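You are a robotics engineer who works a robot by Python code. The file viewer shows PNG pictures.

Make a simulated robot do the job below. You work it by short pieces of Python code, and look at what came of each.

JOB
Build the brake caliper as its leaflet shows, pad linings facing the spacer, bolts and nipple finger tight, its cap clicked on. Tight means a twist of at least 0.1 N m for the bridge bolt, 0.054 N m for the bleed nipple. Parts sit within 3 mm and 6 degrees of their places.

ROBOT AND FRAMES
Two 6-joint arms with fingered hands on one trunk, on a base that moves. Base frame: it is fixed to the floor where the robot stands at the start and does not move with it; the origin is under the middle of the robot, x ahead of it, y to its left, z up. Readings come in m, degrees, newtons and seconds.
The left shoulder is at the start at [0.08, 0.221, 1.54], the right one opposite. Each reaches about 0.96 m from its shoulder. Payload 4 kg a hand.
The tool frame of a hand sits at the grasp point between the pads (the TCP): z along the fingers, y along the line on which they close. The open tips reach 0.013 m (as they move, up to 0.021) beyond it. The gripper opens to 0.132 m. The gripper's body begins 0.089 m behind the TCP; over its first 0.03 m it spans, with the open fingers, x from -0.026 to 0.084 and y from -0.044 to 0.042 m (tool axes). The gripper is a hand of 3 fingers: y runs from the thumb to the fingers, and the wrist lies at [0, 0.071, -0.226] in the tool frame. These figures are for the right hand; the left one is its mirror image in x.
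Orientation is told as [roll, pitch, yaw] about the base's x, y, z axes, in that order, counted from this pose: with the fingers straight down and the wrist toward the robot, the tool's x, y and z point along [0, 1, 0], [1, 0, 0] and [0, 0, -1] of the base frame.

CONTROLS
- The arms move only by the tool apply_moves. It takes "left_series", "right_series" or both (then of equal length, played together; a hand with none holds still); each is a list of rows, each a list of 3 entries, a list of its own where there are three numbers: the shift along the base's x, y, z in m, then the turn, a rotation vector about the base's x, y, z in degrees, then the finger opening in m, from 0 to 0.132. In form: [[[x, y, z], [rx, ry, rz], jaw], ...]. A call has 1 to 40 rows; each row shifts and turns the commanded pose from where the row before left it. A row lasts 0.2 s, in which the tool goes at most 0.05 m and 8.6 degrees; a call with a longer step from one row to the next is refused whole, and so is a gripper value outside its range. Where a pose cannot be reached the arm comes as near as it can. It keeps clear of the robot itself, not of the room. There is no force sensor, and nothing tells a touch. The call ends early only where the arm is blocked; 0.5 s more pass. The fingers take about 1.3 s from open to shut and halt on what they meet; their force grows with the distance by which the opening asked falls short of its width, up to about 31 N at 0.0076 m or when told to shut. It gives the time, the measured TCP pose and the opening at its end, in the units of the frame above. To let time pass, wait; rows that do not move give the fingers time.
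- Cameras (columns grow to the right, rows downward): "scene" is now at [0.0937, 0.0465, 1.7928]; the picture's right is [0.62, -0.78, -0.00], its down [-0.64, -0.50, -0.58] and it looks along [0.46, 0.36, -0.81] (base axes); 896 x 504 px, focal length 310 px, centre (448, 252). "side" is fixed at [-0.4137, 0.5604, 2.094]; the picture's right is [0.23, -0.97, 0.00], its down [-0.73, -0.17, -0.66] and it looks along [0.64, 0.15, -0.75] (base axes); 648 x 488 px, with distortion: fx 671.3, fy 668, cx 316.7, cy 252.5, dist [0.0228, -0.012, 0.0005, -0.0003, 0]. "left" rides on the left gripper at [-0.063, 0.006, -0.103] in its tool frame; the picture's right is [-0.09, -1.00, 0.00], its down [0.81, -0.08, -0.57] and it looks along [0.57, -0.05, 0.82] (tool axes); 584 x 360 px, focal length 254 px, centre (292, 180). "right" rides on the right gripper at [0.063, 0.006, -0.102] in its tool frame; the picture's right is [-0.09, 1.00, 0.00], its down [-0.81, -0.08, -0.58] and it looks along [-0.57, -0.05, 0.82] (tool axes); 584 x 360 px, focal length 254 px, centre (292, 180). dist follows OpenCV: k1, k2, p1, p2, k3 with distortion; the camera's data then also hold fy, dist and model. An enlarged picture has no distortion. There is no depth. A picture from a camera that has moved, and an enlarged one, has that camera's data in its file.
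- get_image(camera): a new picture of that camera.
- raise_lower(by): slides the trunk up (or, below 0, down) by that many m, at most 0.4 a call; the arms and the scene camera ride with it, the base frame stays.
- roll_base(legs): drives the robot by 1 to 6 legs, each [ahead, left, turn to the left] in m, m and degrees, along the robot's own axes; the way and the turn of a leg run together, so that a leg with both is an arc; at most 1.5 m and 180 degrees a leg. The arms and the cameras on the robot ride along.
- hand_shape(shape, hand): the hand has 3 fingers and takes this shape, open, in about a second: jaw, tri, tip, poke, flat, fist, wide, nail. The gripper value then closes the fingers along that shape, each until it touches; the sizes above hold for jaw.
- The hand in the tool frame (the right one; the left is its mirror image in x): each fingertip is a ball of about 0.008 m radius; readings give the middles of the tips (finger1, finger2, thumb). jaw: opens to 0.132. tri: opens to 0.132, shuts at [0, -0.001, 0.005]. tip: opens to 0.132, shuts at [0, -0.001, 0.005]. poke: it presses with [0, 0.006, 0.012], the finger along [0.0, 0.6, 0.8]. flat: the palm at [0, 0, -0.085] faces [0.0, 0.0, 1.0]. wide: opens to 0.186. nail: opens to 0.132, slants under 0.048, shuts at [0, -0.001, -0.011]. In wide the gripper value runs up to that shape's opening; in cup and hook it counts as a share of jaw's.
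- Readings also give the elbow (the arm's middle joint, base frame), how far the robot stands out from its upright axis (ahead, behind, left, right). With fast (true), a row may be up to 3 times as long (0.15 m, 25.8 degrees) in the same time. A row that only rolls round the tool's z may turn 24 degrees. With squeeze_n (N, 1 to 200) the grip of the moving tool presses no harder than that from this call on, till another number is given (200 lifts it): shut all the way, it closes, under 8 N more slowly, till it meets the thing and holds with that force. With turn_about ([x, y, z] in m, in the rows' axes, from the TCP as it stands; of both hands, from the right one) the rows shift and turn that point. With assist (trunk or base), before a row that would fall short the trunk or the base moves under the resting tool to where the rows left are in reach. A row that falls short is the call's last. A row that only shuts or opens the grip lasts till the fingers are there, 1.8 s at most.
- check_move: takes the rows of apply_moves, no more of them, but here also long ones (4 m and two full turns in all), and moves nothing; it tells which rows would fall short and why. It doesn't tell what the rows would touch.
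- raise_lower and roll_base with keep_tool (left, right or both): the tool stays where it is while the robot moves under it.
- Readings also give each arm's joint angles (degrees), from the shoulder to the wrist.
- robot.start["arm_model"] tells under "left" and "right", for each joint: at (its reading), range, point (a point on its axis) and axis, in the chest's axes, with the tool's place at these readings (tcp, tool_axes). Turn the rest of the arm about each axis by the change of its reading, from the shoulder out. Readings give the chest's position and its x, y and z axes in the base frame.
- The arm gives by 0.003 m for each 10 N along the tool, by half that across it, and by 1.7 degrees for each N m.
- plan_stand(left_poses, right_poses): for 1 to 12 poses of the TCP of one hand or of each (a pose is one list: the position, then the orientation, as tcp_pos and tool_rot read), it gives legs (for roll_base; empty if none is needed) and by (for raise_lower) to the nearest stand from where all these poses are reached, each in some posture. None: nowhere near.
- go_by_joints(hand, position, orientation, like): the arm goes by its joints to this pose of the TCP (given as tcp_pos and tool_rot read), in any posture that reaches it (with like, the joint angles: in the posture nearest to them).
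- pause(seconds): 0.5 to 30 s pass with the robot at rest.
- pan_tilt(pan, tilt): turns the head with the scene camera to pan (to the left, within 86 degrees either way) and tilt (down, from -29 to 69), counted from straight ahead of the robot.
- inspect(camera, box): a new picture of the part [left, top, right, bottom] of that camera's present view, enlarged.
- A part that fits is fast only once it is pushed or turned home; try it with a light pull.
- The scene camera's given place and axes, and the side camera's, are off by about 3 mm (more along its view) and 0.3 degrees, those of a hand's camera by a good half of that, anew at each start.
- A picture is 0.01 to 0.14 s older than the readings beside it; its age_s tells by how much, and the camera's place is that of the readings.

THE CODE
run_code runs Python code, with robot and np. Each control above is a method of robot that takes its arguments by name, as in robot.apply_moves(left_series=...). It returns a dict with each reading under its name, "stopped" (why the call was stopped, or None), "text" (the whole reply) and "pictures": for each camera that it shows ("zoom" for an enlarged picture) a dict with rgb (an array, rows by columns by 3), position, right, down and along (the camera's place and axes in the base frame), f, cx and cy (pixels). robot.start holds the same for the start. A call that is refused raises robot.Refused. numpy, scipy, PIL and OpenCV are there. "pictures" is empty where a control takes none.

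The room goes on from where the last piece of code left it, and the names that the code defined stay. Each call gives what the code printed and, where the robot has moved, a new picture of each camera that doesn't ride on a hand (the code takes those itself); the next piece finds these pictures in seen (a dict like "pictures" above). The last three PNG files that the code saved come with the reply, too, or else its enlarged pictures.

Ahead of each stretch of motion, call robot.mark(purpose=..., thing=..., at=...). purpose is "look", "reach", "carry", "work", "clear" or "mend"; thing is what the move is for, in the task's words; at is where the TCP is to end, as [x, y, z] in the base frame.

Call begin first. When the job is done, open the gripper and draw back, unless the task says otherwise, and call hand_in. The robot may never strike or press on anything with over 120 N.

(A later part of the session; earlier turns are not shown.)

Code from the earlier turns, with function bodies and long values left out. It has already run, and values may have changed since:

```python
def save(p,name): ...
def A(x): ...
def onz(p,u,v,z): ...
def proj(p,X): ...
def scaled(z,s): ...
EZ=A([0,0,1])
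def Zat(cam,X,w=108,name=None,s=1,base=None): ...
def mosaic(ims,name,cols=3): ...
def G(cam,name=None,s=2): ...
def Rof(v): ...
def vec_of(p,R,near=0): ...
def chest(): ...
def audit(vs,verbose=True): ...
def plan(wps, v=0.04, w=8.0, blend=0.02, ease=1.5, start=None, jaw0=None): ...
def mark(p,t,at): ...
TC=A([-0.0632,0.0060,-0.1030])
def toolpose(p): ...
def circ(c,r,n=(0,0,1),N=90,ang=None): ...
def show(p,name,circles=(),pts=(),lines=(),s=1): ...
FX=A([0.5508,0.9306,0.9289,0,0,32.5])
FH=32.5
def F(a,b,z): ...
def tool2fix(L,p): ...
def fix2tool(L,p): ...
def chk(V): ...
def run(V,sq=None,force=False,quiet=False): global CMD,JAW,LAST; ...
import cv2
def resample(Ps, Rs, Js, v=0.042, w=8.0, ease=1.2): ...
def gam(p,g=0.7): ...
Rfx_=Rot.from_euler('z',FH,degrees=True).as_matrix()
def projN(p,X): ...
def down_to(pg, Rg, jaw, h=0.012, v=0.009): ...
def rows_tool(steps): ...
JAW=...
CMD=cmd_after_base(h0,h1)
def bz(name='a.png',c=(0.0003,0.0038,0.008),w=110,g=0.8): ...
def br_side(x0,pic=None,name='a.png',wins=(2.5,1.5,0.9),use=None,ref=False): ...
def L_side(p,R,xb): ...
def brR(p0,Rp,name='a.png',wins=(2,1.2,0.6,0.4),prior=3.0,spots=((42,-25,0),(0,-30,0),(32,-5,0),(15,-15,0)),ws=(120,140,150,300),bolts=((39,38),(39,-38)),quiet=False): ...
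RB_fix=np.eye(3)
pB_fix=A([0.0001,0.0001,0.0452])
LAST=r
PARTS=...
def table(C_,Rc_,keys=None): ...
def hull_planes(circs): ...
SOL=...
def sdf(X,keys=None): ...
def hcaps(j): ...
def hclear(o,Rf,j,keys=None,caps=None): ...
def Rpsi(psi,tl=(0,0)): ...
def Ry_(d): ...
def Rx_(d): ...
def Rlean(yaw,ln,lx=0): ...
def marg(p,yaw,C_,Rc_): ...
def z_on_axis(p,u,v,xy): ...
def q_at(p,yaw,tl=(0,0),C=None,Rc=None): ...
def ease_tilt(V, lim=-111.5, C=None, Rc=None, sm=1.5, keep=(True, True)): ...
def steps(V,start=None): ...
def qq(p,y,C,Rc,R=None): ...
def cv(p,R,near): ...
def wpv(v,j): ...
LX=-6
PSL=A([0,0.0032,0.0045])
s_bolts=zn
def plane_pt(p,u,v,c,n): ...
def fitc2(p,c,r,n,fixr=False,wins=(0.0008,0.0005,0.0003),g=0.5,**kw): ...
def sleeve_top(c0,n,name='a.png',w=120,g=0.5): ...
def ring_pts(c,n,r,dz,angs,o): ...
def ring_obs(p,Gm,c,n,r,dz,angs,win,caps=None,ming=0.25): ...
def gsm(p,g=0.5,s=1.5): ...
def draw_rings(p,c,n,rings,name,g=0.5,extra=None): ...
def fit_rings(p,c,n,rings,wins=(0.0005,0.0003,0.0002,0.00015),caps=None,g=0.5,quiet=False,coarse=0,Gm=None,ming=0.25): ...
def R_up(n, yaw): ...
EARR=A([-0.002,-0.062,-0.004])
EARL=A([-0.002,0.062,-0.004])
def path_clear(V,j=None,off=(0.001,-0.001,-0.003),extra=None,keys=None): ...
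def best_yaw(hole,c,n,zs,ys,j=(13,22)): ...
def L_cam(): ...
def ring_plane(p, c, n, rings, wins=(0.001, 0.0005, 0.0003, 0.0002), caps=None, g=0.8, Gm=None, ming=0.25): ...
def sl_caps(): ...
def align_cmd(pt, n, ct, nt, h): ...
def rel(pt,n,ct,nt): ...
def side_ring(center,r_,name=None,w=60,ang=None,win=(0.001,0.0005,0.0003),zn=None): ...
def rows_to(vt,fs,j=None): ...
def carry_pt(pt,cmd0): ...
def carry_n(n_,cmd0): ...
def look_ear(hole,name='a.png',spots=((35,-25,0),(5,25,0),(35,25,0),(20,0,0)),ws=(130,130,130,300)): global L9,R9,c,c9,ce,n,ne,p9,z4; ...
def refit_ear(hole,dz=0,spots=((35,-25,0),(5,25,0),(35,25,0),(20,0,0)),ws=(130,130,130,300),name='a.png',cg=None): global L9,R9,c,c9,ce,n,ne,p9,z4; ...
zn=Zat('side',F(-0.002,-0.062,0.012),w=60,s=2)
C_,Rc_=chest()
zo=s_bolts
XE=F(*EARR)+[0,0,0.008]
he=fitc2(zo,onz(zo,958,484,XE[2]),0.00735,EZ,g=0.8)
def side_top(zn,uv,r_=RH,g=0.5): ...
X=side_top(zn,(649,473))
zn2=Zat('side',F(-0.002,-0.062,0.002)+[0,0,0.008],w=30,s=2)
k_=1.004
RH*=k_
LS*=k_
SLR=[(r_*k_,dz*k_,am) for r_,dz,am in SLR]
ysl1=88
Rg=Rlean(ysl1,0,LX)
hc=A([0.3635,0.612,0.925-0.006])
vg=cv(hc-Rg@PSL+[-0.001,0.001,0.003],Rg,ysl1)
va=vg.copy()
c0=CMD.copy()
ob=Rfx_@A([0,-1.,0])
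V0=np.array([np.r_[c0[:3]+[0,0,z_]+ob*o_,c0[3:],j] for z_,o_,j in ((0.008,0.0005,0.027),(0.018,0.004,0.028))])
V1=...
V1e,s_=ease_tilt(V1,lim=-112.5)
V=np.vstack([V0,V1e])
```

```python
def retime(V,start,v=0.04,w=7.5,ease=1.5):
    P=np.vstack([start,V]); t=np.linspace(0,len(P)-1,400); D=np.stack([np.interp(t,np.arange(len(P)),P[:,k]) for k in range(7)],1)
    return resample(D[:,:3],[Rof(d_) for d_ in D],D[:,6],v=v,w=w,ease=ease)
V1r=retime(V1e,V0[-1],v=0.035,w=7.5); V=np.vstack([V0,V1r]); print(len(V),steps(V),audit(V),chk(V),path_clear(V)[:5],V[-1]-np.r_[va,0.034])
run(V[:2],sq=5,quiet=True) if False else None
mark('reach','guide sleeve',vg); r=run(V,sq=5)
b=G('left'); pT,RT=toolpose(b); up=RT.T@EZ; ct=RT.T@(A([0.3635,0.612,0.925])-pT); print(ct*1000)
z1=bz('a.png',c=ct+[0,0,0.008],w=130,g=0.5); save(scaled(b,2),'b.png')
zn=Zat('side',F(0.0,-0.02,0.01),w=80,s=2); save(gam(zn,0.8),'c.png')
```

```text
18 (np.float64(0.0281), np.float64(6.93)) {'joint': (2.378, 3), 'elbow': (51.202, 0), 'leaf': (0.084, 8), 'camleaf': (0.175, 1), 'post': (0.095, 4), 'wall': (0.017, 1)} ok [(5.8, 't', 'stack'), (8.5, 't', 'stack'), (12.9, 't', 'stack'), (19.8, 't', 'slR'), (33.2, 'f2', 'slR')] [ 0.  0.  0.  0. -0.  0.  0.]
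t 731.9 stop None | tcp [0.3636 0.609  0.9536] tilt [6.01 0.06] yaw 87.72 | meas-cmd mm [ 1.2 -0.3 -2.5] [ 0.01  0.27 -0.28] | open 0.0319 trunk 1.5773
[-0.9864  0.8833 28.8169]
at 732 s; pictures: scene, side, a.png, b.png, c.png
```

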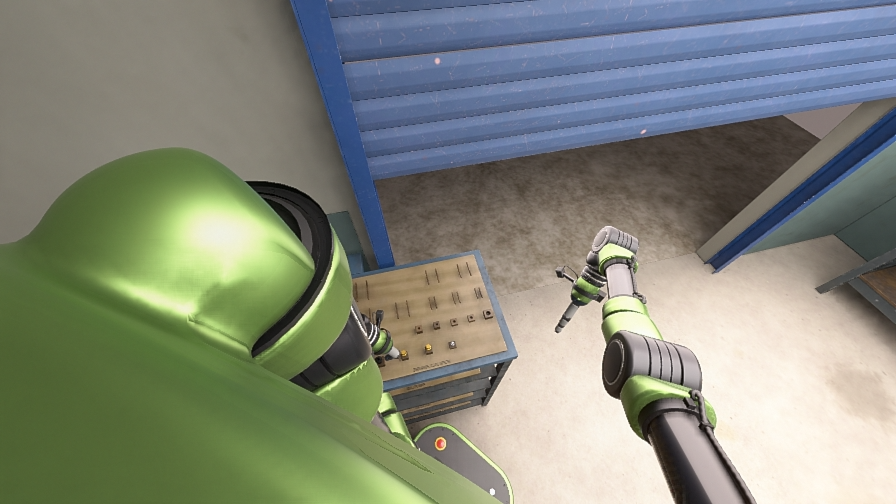

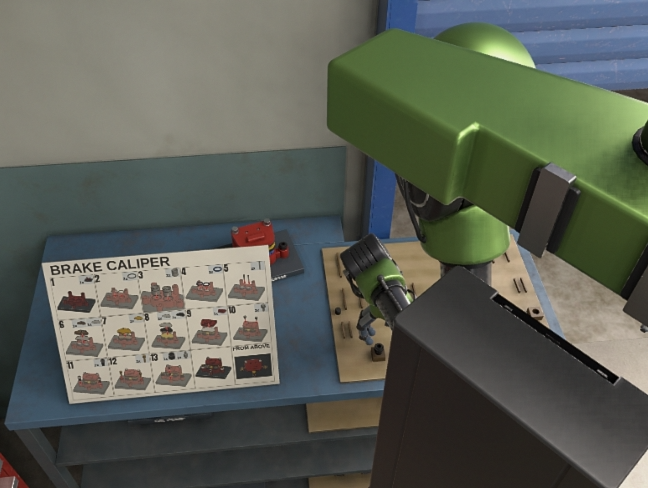

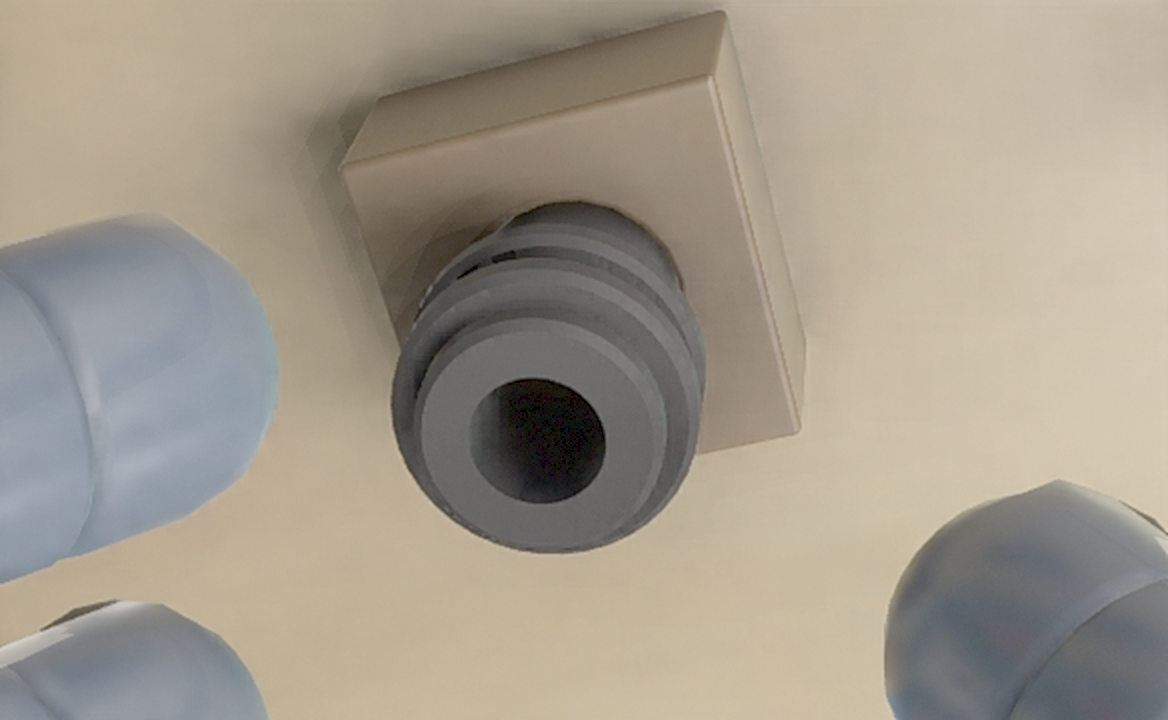

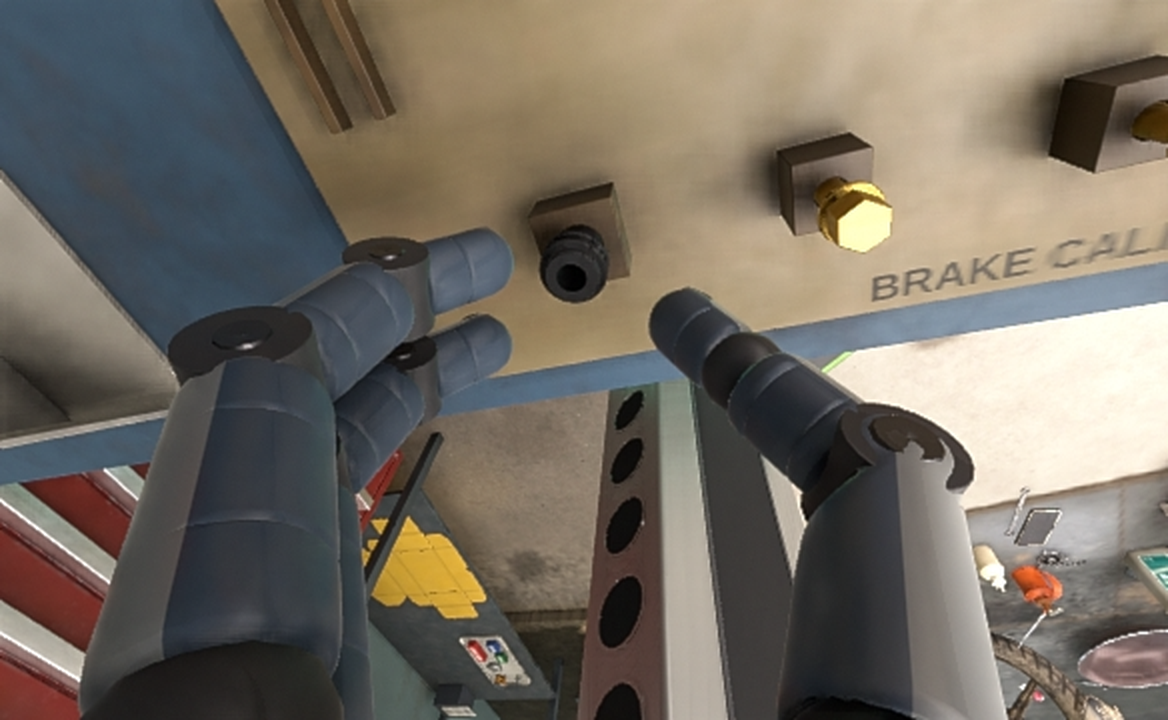

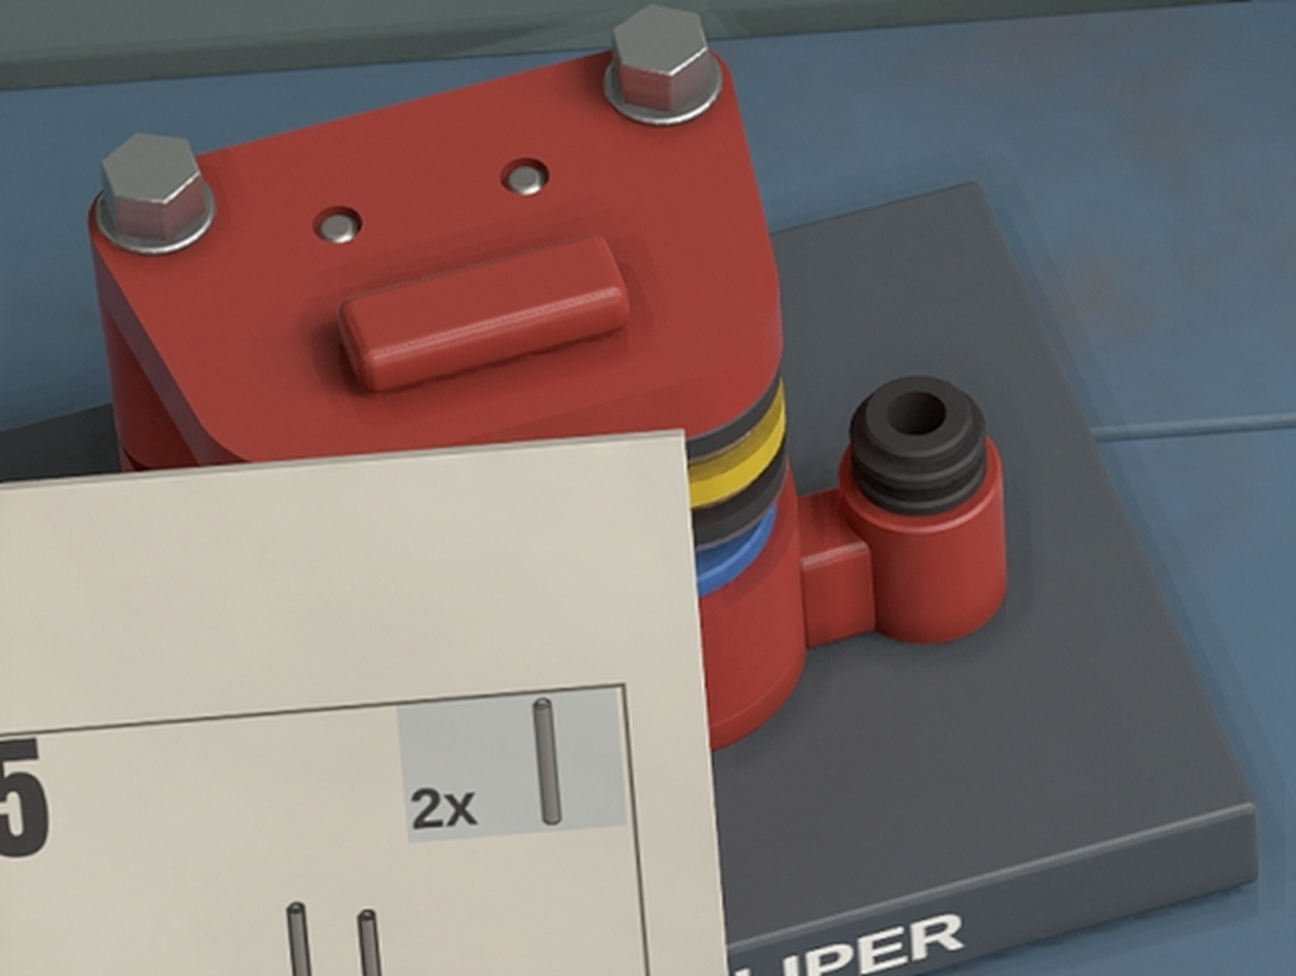

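```python
c=plane_pt(z1,538,440,ct,up); c,n=fit_rings(z1,c,up,SLR[:2],wins=(0.001,0.0005,0.0003),quiet=True); c,n=fit_rings(z1,c,up,SLR); print('world',(pT+RT@c).round(4),up.round(4))
zg1=scaled(Zat('left',np.r_[PARTS['gp1'],0.928],110,None,1,base=b),2); save(gam(zg1,0.8),'b.png'); b_sl1=b
ptop=A([0.0004,0.0033,0.0045])+up*0.0065
d=Rof(CMD)@(c-ptop); print(d*1000)
V=down_to(CMD[:3]+d,Rof(CMD),0.026,h=0.014,v=0.012); r=run(V,sq=5)
def sl_now(c0,n0,name='a.png',w=120,bottom=False):
    z=bz(None,c=c0-n0*(0.014 if bottom else 0.006),w=w); c_,n_=fit_rings(z,c0,n0,SLR[:1],wins=(0.002,0.001,0.0005),quiet=True); c_,n_=fit_rings(z,c_,n0,SLR[:2],wins=(0.0006,0.0004,0.0003),quiet=True)
    c_,n_=fit_rings(z,c_,n_,SLR); R_=SLR+([(0.00697,-LS,70)] if bottom else [])
    if bottom: c_,n_=fit_rings(z,c_,n_,R_)
    if name: draw_rings(z,c_,n_,R_,name)
    return c_,n_
c,n=sl_now(ptop,up)
```

```text
top [ 0.84  3.48 28.2 ] up [ 0.0068  0.1043 -0.9945] deg [0.4 6. ] inl 264 297
world [0.3618 0.6146 0.9259] [ 0.0066  0.1061 -0.9943]
[ -0.3021   2.6557 -30.0475]
t 733.1 stop None | tcp [0.3633 0.6098 0.924 ] tilt [6.01 0.06] yaw 87.72 | meas-cmd mm [ 1.2 -2.2 -2.1] [ 0.01  0.27 -0.28] | open 0.0239 trunk 1.5773
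top [ 0.64  3.23 -1.72] up [ 0.0075  0.1031 -0.9946] deg [0.4 5.9] inl 269 297
at 733 s; pictures: scene, side, b.png, a.png
```

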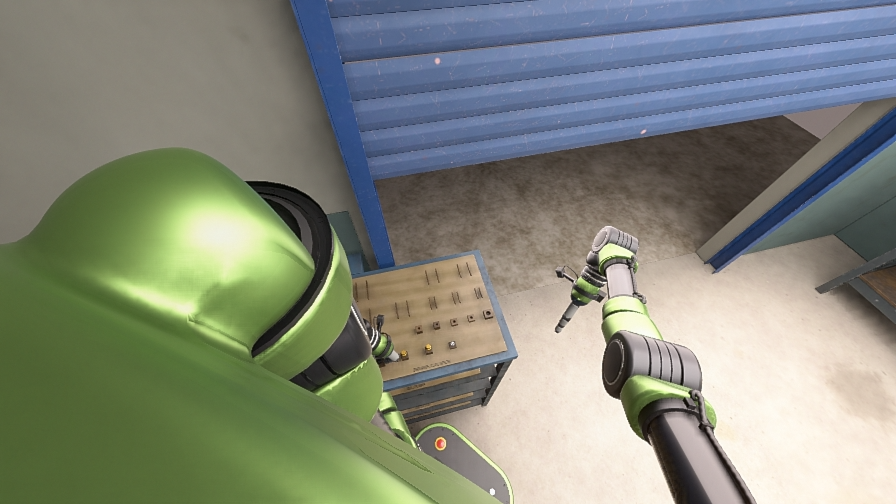

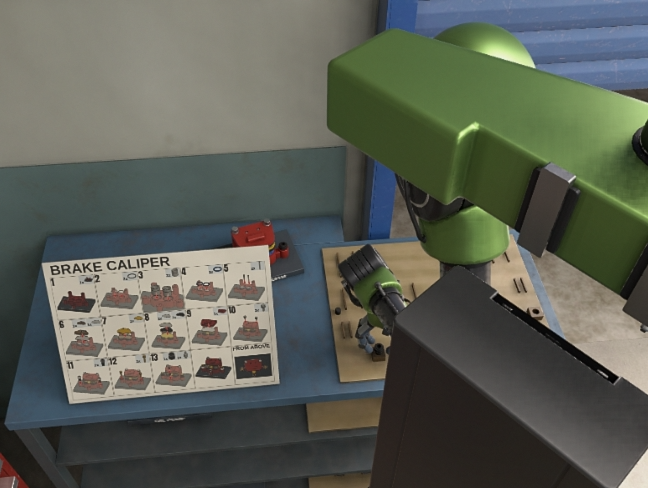

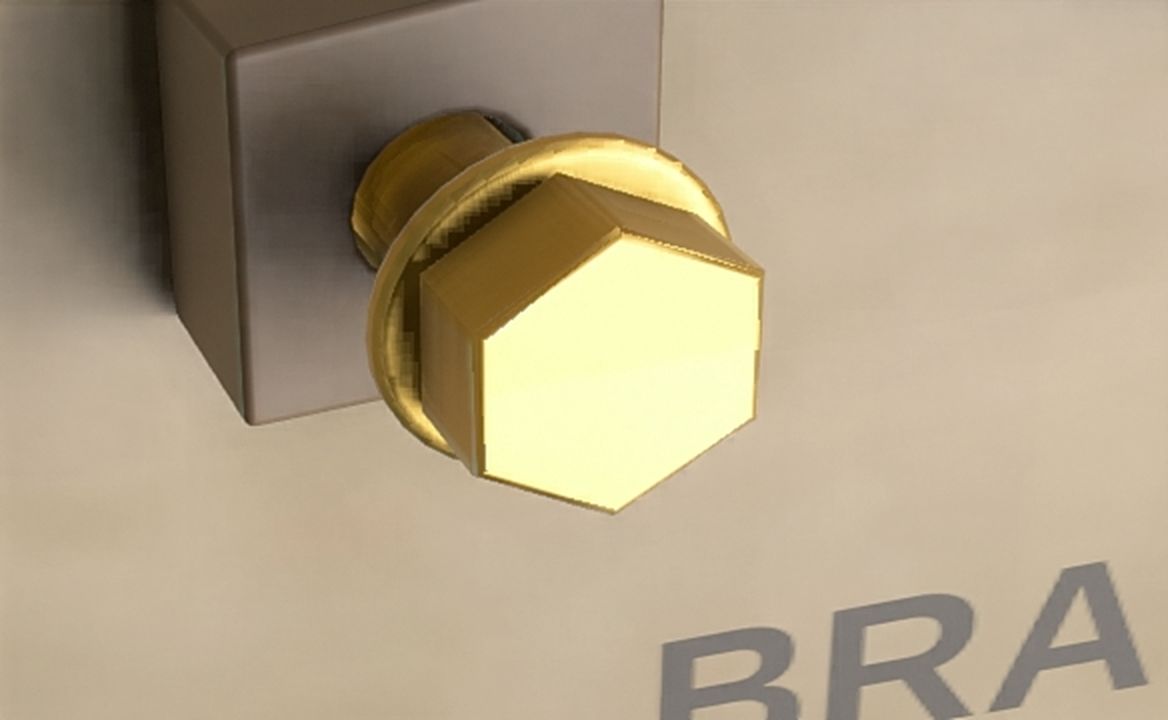

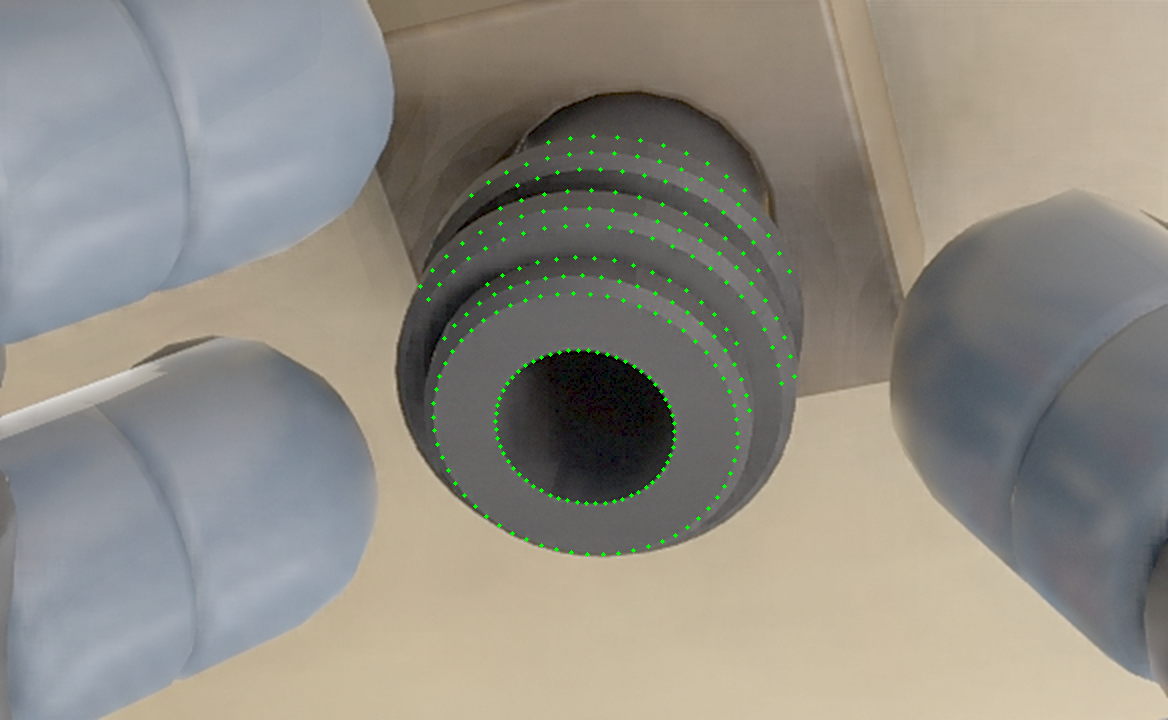

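```python
V=rows_tool([(0,-0.1,0,0.019),(0,-0.2,0,0.013),(0,-0.2,0,0.008)])
r=run(V,sq=5); print(LAST['left_fingertips'])
c,n=sl_now(c,n)
best_yaw(EARL,c,n,np.arange(45,11,-4),range(56,75,3))
```

```text
t 735.4 stop None | tcp [0.3631 0.6094 0.9238] tilt [6.01 0.06] yaw 87.72 | meas-cmd mm [ 1.  -2.4 -2.3] [ 0.01  0.27 -0.28] | open 0.0141 trunk 1.5773
[[-0.0125, 0.0133, 0.0056], [0.0122, 0.0144, 0.0054], [-0.001, -0.0138, 0.0036]]
top [-0.24  4.61 -2.12] up [-0.0195  0.1188 -0.9927] deg [-1.1  6.8] inl 247 270
56 (1.5, 'f1', 'bridge') release (3.6, 'f1', 'body')
59 (2.3, 'f1', 'bridge') release (4.5, 'f1', 'body')
62 (3.1, 'f1', 'bridge') release (4.7, 't', 'body')
65 (3.6, 't', 'body') release (3.5, 't', 'body')
68 (2.7, 't', 'body') release (2.4, 't', 'body')
71 (1.8, 't', 'body') release (1.2, 't', 'body')
74 (0.9, 't', 'body') release (0.1, 't', 'body')
at 735 s; pictures: scene, side, a.png
```

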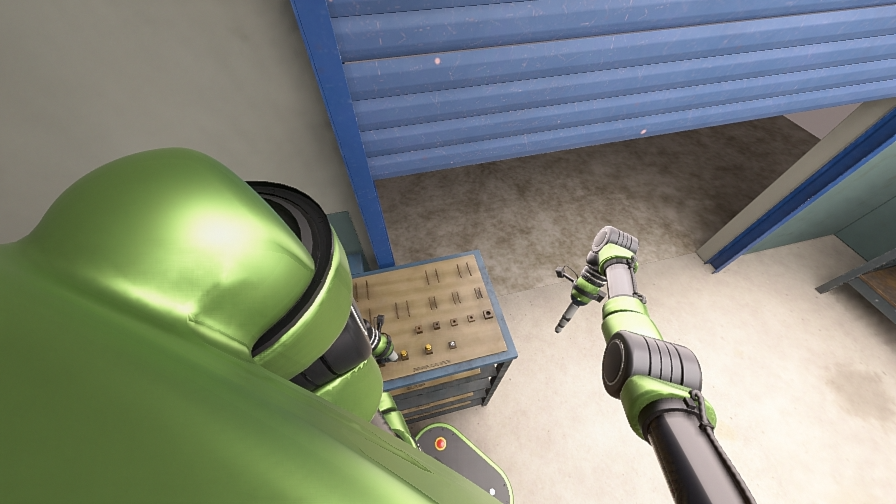

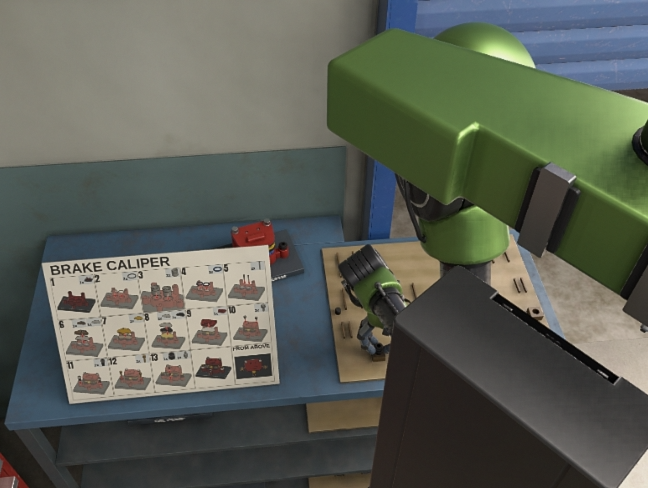

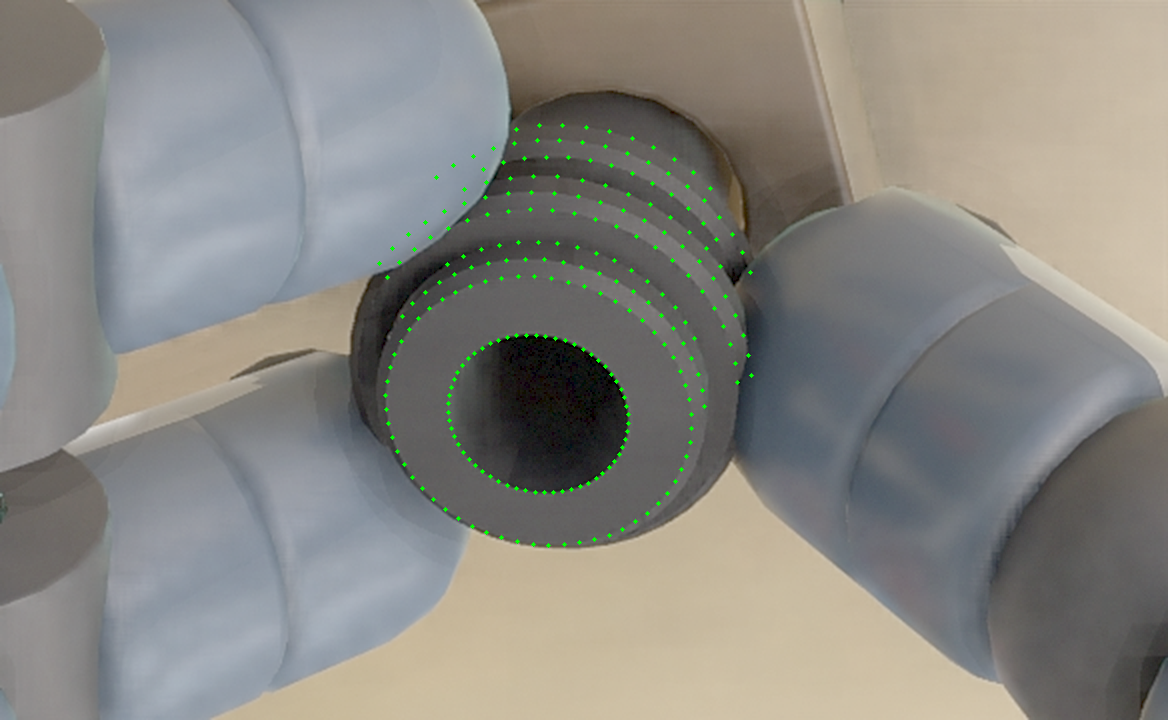

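```python
yL=64; Re=R_up(n,yL); bot=c-n*LS
def ear_vis(hole,Re,p,r_=0.00735):
    cam=Rfx_.T@(p+Re@TC-FX[:3])*1000; out=''
    for t in np.radians(np.arange(0,360,20)):
        X=(hole+r_*A([np.cos(t),np.sin(t),0]))*1000; P=X+np.linspace(0.05,1,60)[:,None]*(cam-X); d=sdf(P,['bridge','stack','postL','postR','tab']); out+='x' if min(v.min() for v in d.values())<0 else '.'
    return out
for h_ in (0.002,0.010,0.025,0.04,0.055): 
    p=F(*EARL)+[0,0,h_]-Re@bot; print(h_,ear_vis(EARL,Re,p),ear_vis(EARL,Re,p,0.0114),qq(p,yL,*chest(),Re))
ve=cv(F(*EARL)+[0,0,0.010]-Re@bot+[-0.001,0.001,0.003]+Rfx_@A([0,0.002,0]),Re,yL)
c0=CMD.copy(); V0=np.array([np.r_[c0[:3]+[0,0,z_],c0[3:],JAW] for z_ in (0.003,0.009,0.018)])
V1=plan([(c0[0]+0.006,c0[1]+0.008,0.972,88,JAW,*c0[3:5]),(0.50,0.78,1.015,90,JAW,*c0[3:5]),(0.535,0.92,1.03,80,JAW,*ve[3:5]),(ve[0]-0.002,ve[1]+0.004,1.028,yL+3,JAW,*ve[3:5]),wpv(ve,JAW)],v=0.03,w=5,blend=0.02,ease=2.5,start=V0[-1,:6])
V1e,s_=ease_tilt(V1,lim=-113); V=np.vstack([V0,V1e]); print(len(V),s_,steps(V),audit(V),chk(V))
print(path_clear(V,14,extra=[('sl',c*1000,(c-n*(LS-0.007))*1000,7)]))
```

```text
0.002 xx.......xxxxxxxxx x........xxxxxxxxx (42, -111, 53)
0.01 x.........xxxxxxxx x.........xxxxxxxx (45, -113, 54)
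0.025 ...........xxxxxxx ...........xxxxxxx (49, -116, 57)
0.04 ...........xxxxxx. ...........xxxxxxx (53, -119, 61)
0.055 .............xxx.. ............xxxxx. (56, -122, 66)
23 [ 0.   1.9  3.7  5.6  7.5  9.5 11.  12.5 13.8 15.2 16.5 17.5 18.5 19.  19.5 20.  19.5 14.3  9.2  4. ] (np.float64(0.0285), np.float64(5.74)) {'joint': (2.033, 22), 'elbow': (53.007, 22), 'leaf': (0.034, 21), 'camleaf': (0.147, 14), 'post': (0.13, 12), 'wall': (0.086, 22)} ok
[(99,), (99,), (99,), (99,), (91.9, 'f1', 'bridge'), (69.3, 'sl', 'bridge'), (44.4, 'sl', 'bridge'), (25.5, 'sl', 'bridge'), (20.0, 'sl', 'bridge'), (21.3, 'sl', 'bridge'), (20.7, 'sl', 'bridge'), (26.4, 'sl', 'bridge'), (12.7, 't', 'bridge'), (7.0, 'f1', 'bridge'), (5.8, 'f1', 'bridge')]
at 735 s; pictures: scene, side
```

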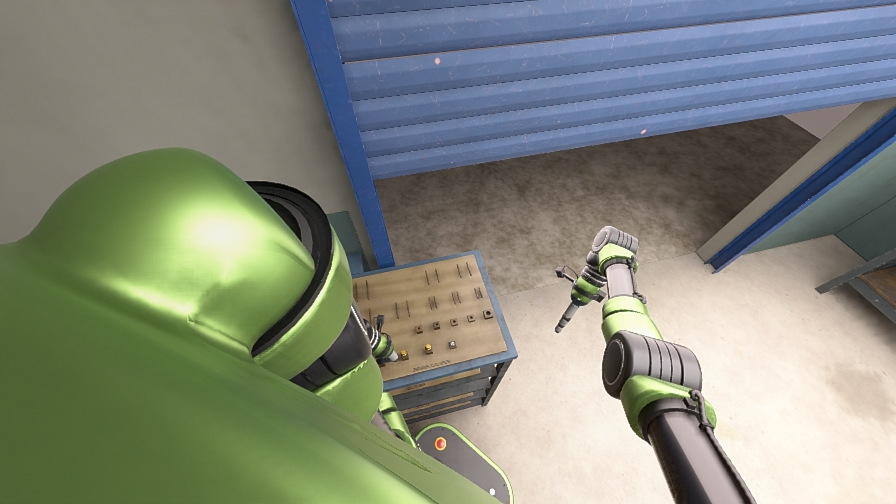

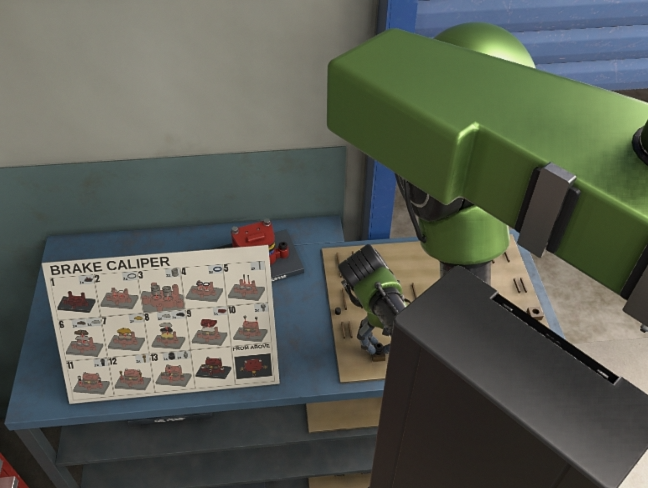

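```python
for v in V[-6:]: print(v.round(3),ear_vis(EARL,Rof(v),v[:3]+[0.001,-0.001,-0.003]),ear_vis(EARL,Rof(v),v[:3]+[0.001,-0.001,-0.003],0.0114))
try:
    xbn,_=br_side(A([-0.3,-0.3,0.3]),name='a.png'); print(xbn)
except Exception as e: print('err',e)
import inspect as _i; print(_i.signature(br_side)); print(pB_fix,RB_fix.round(4))
```

```text
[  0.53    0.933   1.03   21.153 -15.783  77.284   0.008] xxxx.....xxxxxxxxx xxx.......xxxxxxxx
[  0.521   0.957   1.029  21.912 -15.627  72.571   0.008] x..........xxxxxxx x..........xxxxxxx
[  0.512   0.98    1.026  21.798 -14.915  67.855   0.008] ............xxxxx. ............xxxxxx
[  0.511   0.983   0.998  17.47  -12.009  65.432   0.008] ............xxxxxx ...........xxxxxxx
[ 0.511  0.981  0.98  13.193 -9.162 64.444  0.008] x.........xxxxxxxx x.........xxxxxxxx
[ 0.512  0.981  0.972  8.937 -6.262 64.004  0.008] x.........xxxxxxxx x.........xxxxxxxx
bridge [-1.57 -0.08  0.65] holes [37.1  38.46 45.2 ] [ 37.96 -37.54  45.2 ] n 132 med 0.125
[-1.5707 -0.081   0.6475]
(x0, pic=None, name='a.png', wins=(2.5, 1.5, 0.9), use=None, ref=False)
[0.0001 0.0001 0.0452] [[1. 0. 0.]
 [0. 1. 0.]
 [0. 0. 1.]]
at 735 s; pictures: a.png
```

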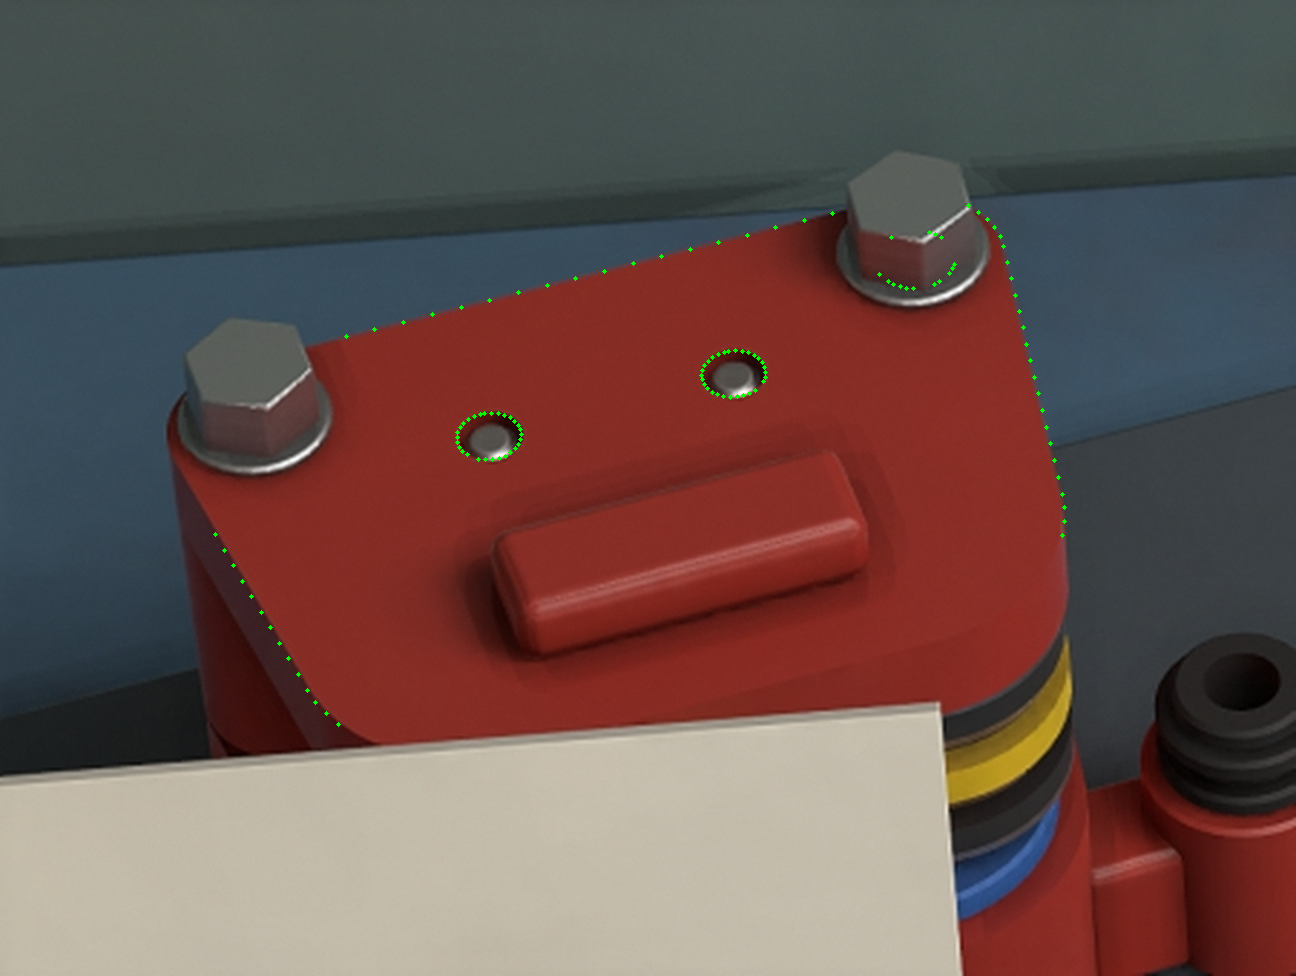

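```python
Vs=np.vstack([V0,retime(V1e[:-2],V0[-1],v=0.032,w=6,ease=2.0)]); print(len(Vs),steps(Vs),chk(Vs),min(path_clear(Vs,14,extra=[('sl',c*1000,(c-n*(LS-0.007))*1000,7)])))
mark('carry','guide sleeve',ve[:3]-[0,0,0.034])
r=run(Vs,sq=5); print(LAST['left_fingertips'])
c,n=sl_now(c,n,w=140,bottom=True); G('left','b.png')
```

```text
20 (np.float64(0.0319), np.float64(5.95)) ok (12.7, 't', 'bridge')
t 740.0 stop None | tcp [0.5122 0.9813 0.9952] tilt [ 17.48 -11.81] yaw 65.34 | meas-cmd mm [ 1.5 -1.3 -3.2] [ 0.01  0.2  -0.09] | open 0.0128 trunk 1.5783
[[-0.0125, 0.0133, 0.0056], [0.0122, 0.0144, 0.0054], [0.0006, -0.0129, 0.0034]]
top [-0.23  5.01 -2.  ] up [-0.0173  0.105  -0.9943] deg [-1.  6.] inl 240 273
top [-0.22  5.   -1.98] up [-0.0171  0.1027 -0.9946] deg [-1.   5.9] inl 273 299
at 740 s; pictures: scene, side, a.png, b.png
```

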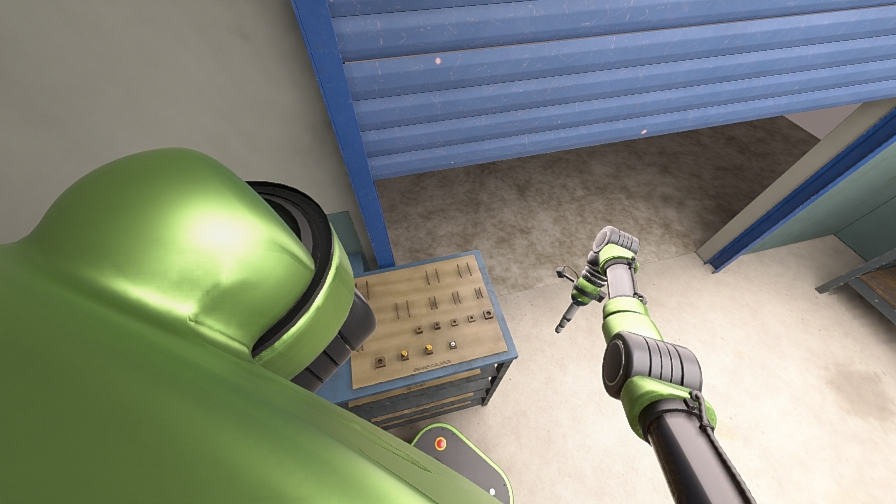

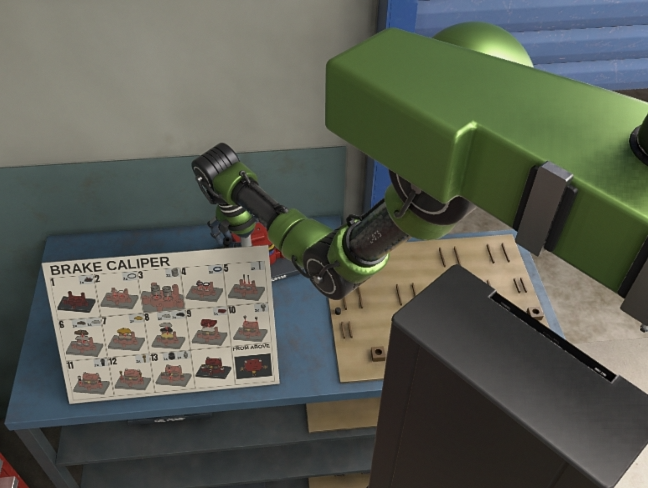

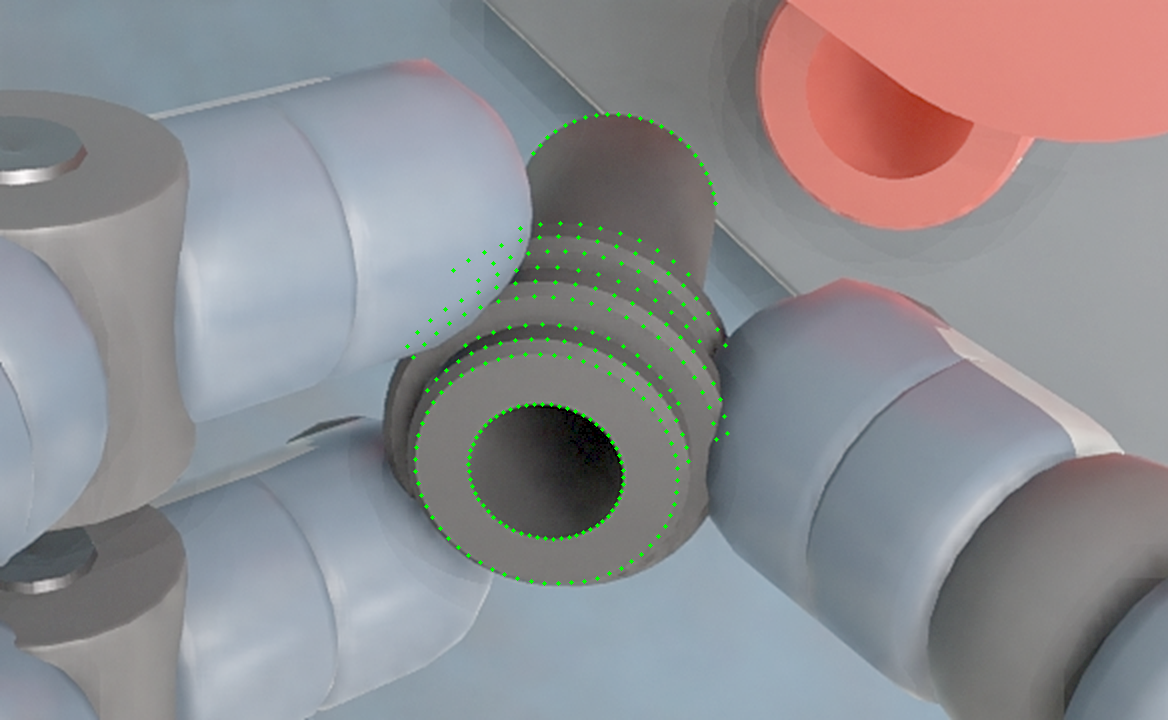

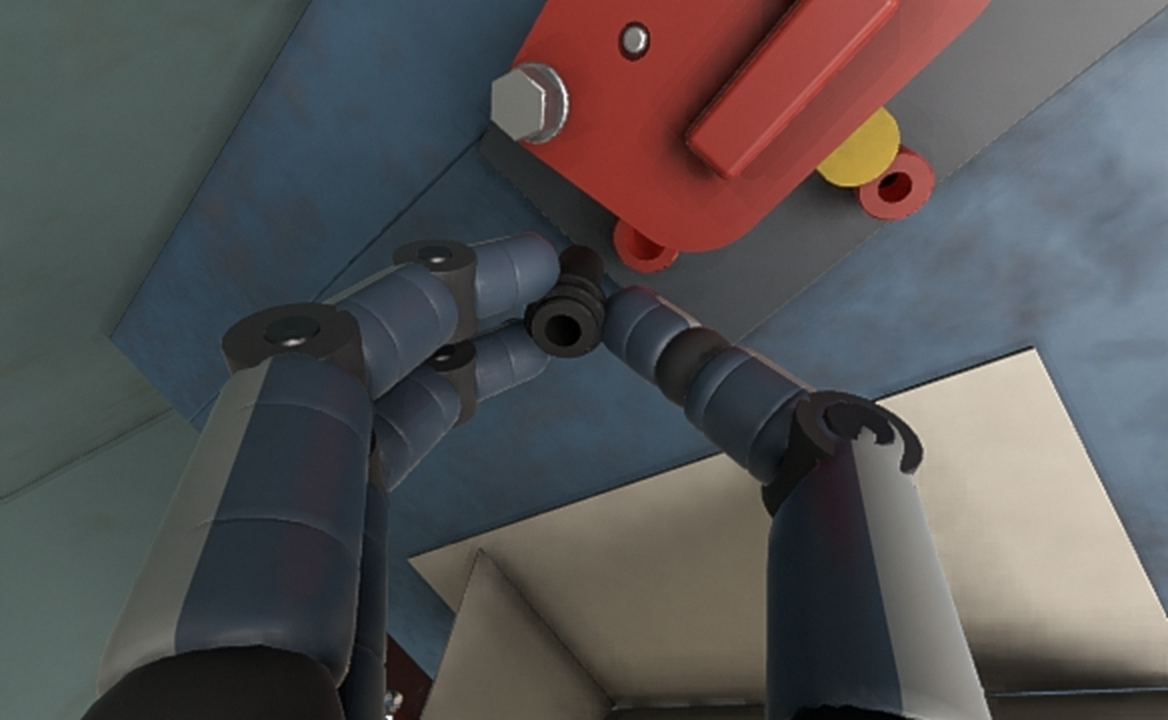

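```python
XB0=A([0.05,-0.3,0.2]); SPE=dict(spots=((33,25,0),(0,32,0),(-12,5,0),(10,20,0)),ws=(130,130,130,330))
Lc=L_cam(); p9,R9=brR(fix2tool(Lc,pB_fix),Lc['R'].T@RB_fix,name='b.png',wins=(3,2,1.2,0.7,0.4),prior=1.0,**SPE); c9=CMD.copy(); L9=L_side(p9,R9,XB0)
print('cam',vec_of(Lc['p']*1000,Lc['R'],CMD[5]-FH).round(2),'bridge',vec_of(L9['p']*1000,L9['R'],CMD[5]-FH).round(2))
ne=L9['R'].T@EZ; ims=[]; BOSS=A([-0.044,0,-0.0062]); FOUND={}
for nm,X,rings in (('earL',EARL,[(0.00735,0,180),(0.0114,0,180)]),('boss',BOSS,[(0.00436,0,180),(0.0089,0,180)]),('tab',A([-0.0241,0,0.022]),[(0.0089,0,180)])):
    c0_=fix2tool(L9,X); z_=bz(None,c=c0_,w=98); cc=ring_plane(z_,c0_,ne,rings,wins=(0.0012,0.0006,0.0004,0.0002),caps=sl_caps()); FOUND[nm]=tool2fix(L9,cc); print(nm,(FOUND[nm]*1000).round(2))
    im=gam(z_,0.8)['rgb'].copy()
    for r_,_,_ in rings:
        for u,v in projN(z_,circ(cc,r_,ne,60)): cv2.circle(im,(int(round(u)),int(round(v))),2,(0,255,0),-1)
    ims.append(cv2.resize(im,(730,450)))
mosaic(ims,'a.png',cols=2)
```

```text
part at [-54.12 -35.08  11.59] a [-0.5234  0.7874  0.3256] up [-0.0563  0.3493 -0.9353] n 153 inl 133 med 0.044 g [18.8  24.15  1.88  9.97  4.45  3.53 12.  ]
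cam [ -5.82  63.56  66.04   8.36 -19.39  32.79] bridge [ -4.38  62.32  65.25   8.11 -19.07  32.2 ]
ring centre [  2.44 -21.99  65.68] r [ 7.14 11.62] inl 64 125
earL [-1.6  62.33 -4.  ]
ring centre [-27.93 -87.34  45.45] r [4.37 9.39] inl 135 167
boss [-43.74   0.51  -6.2 ]
ring centre [-40.27 -62.56  25.3 ] r [8.65] inl 26 54
tab [-24.33  -0.18  22.  ]
at 740 s; pictures: b.png, a.png
```

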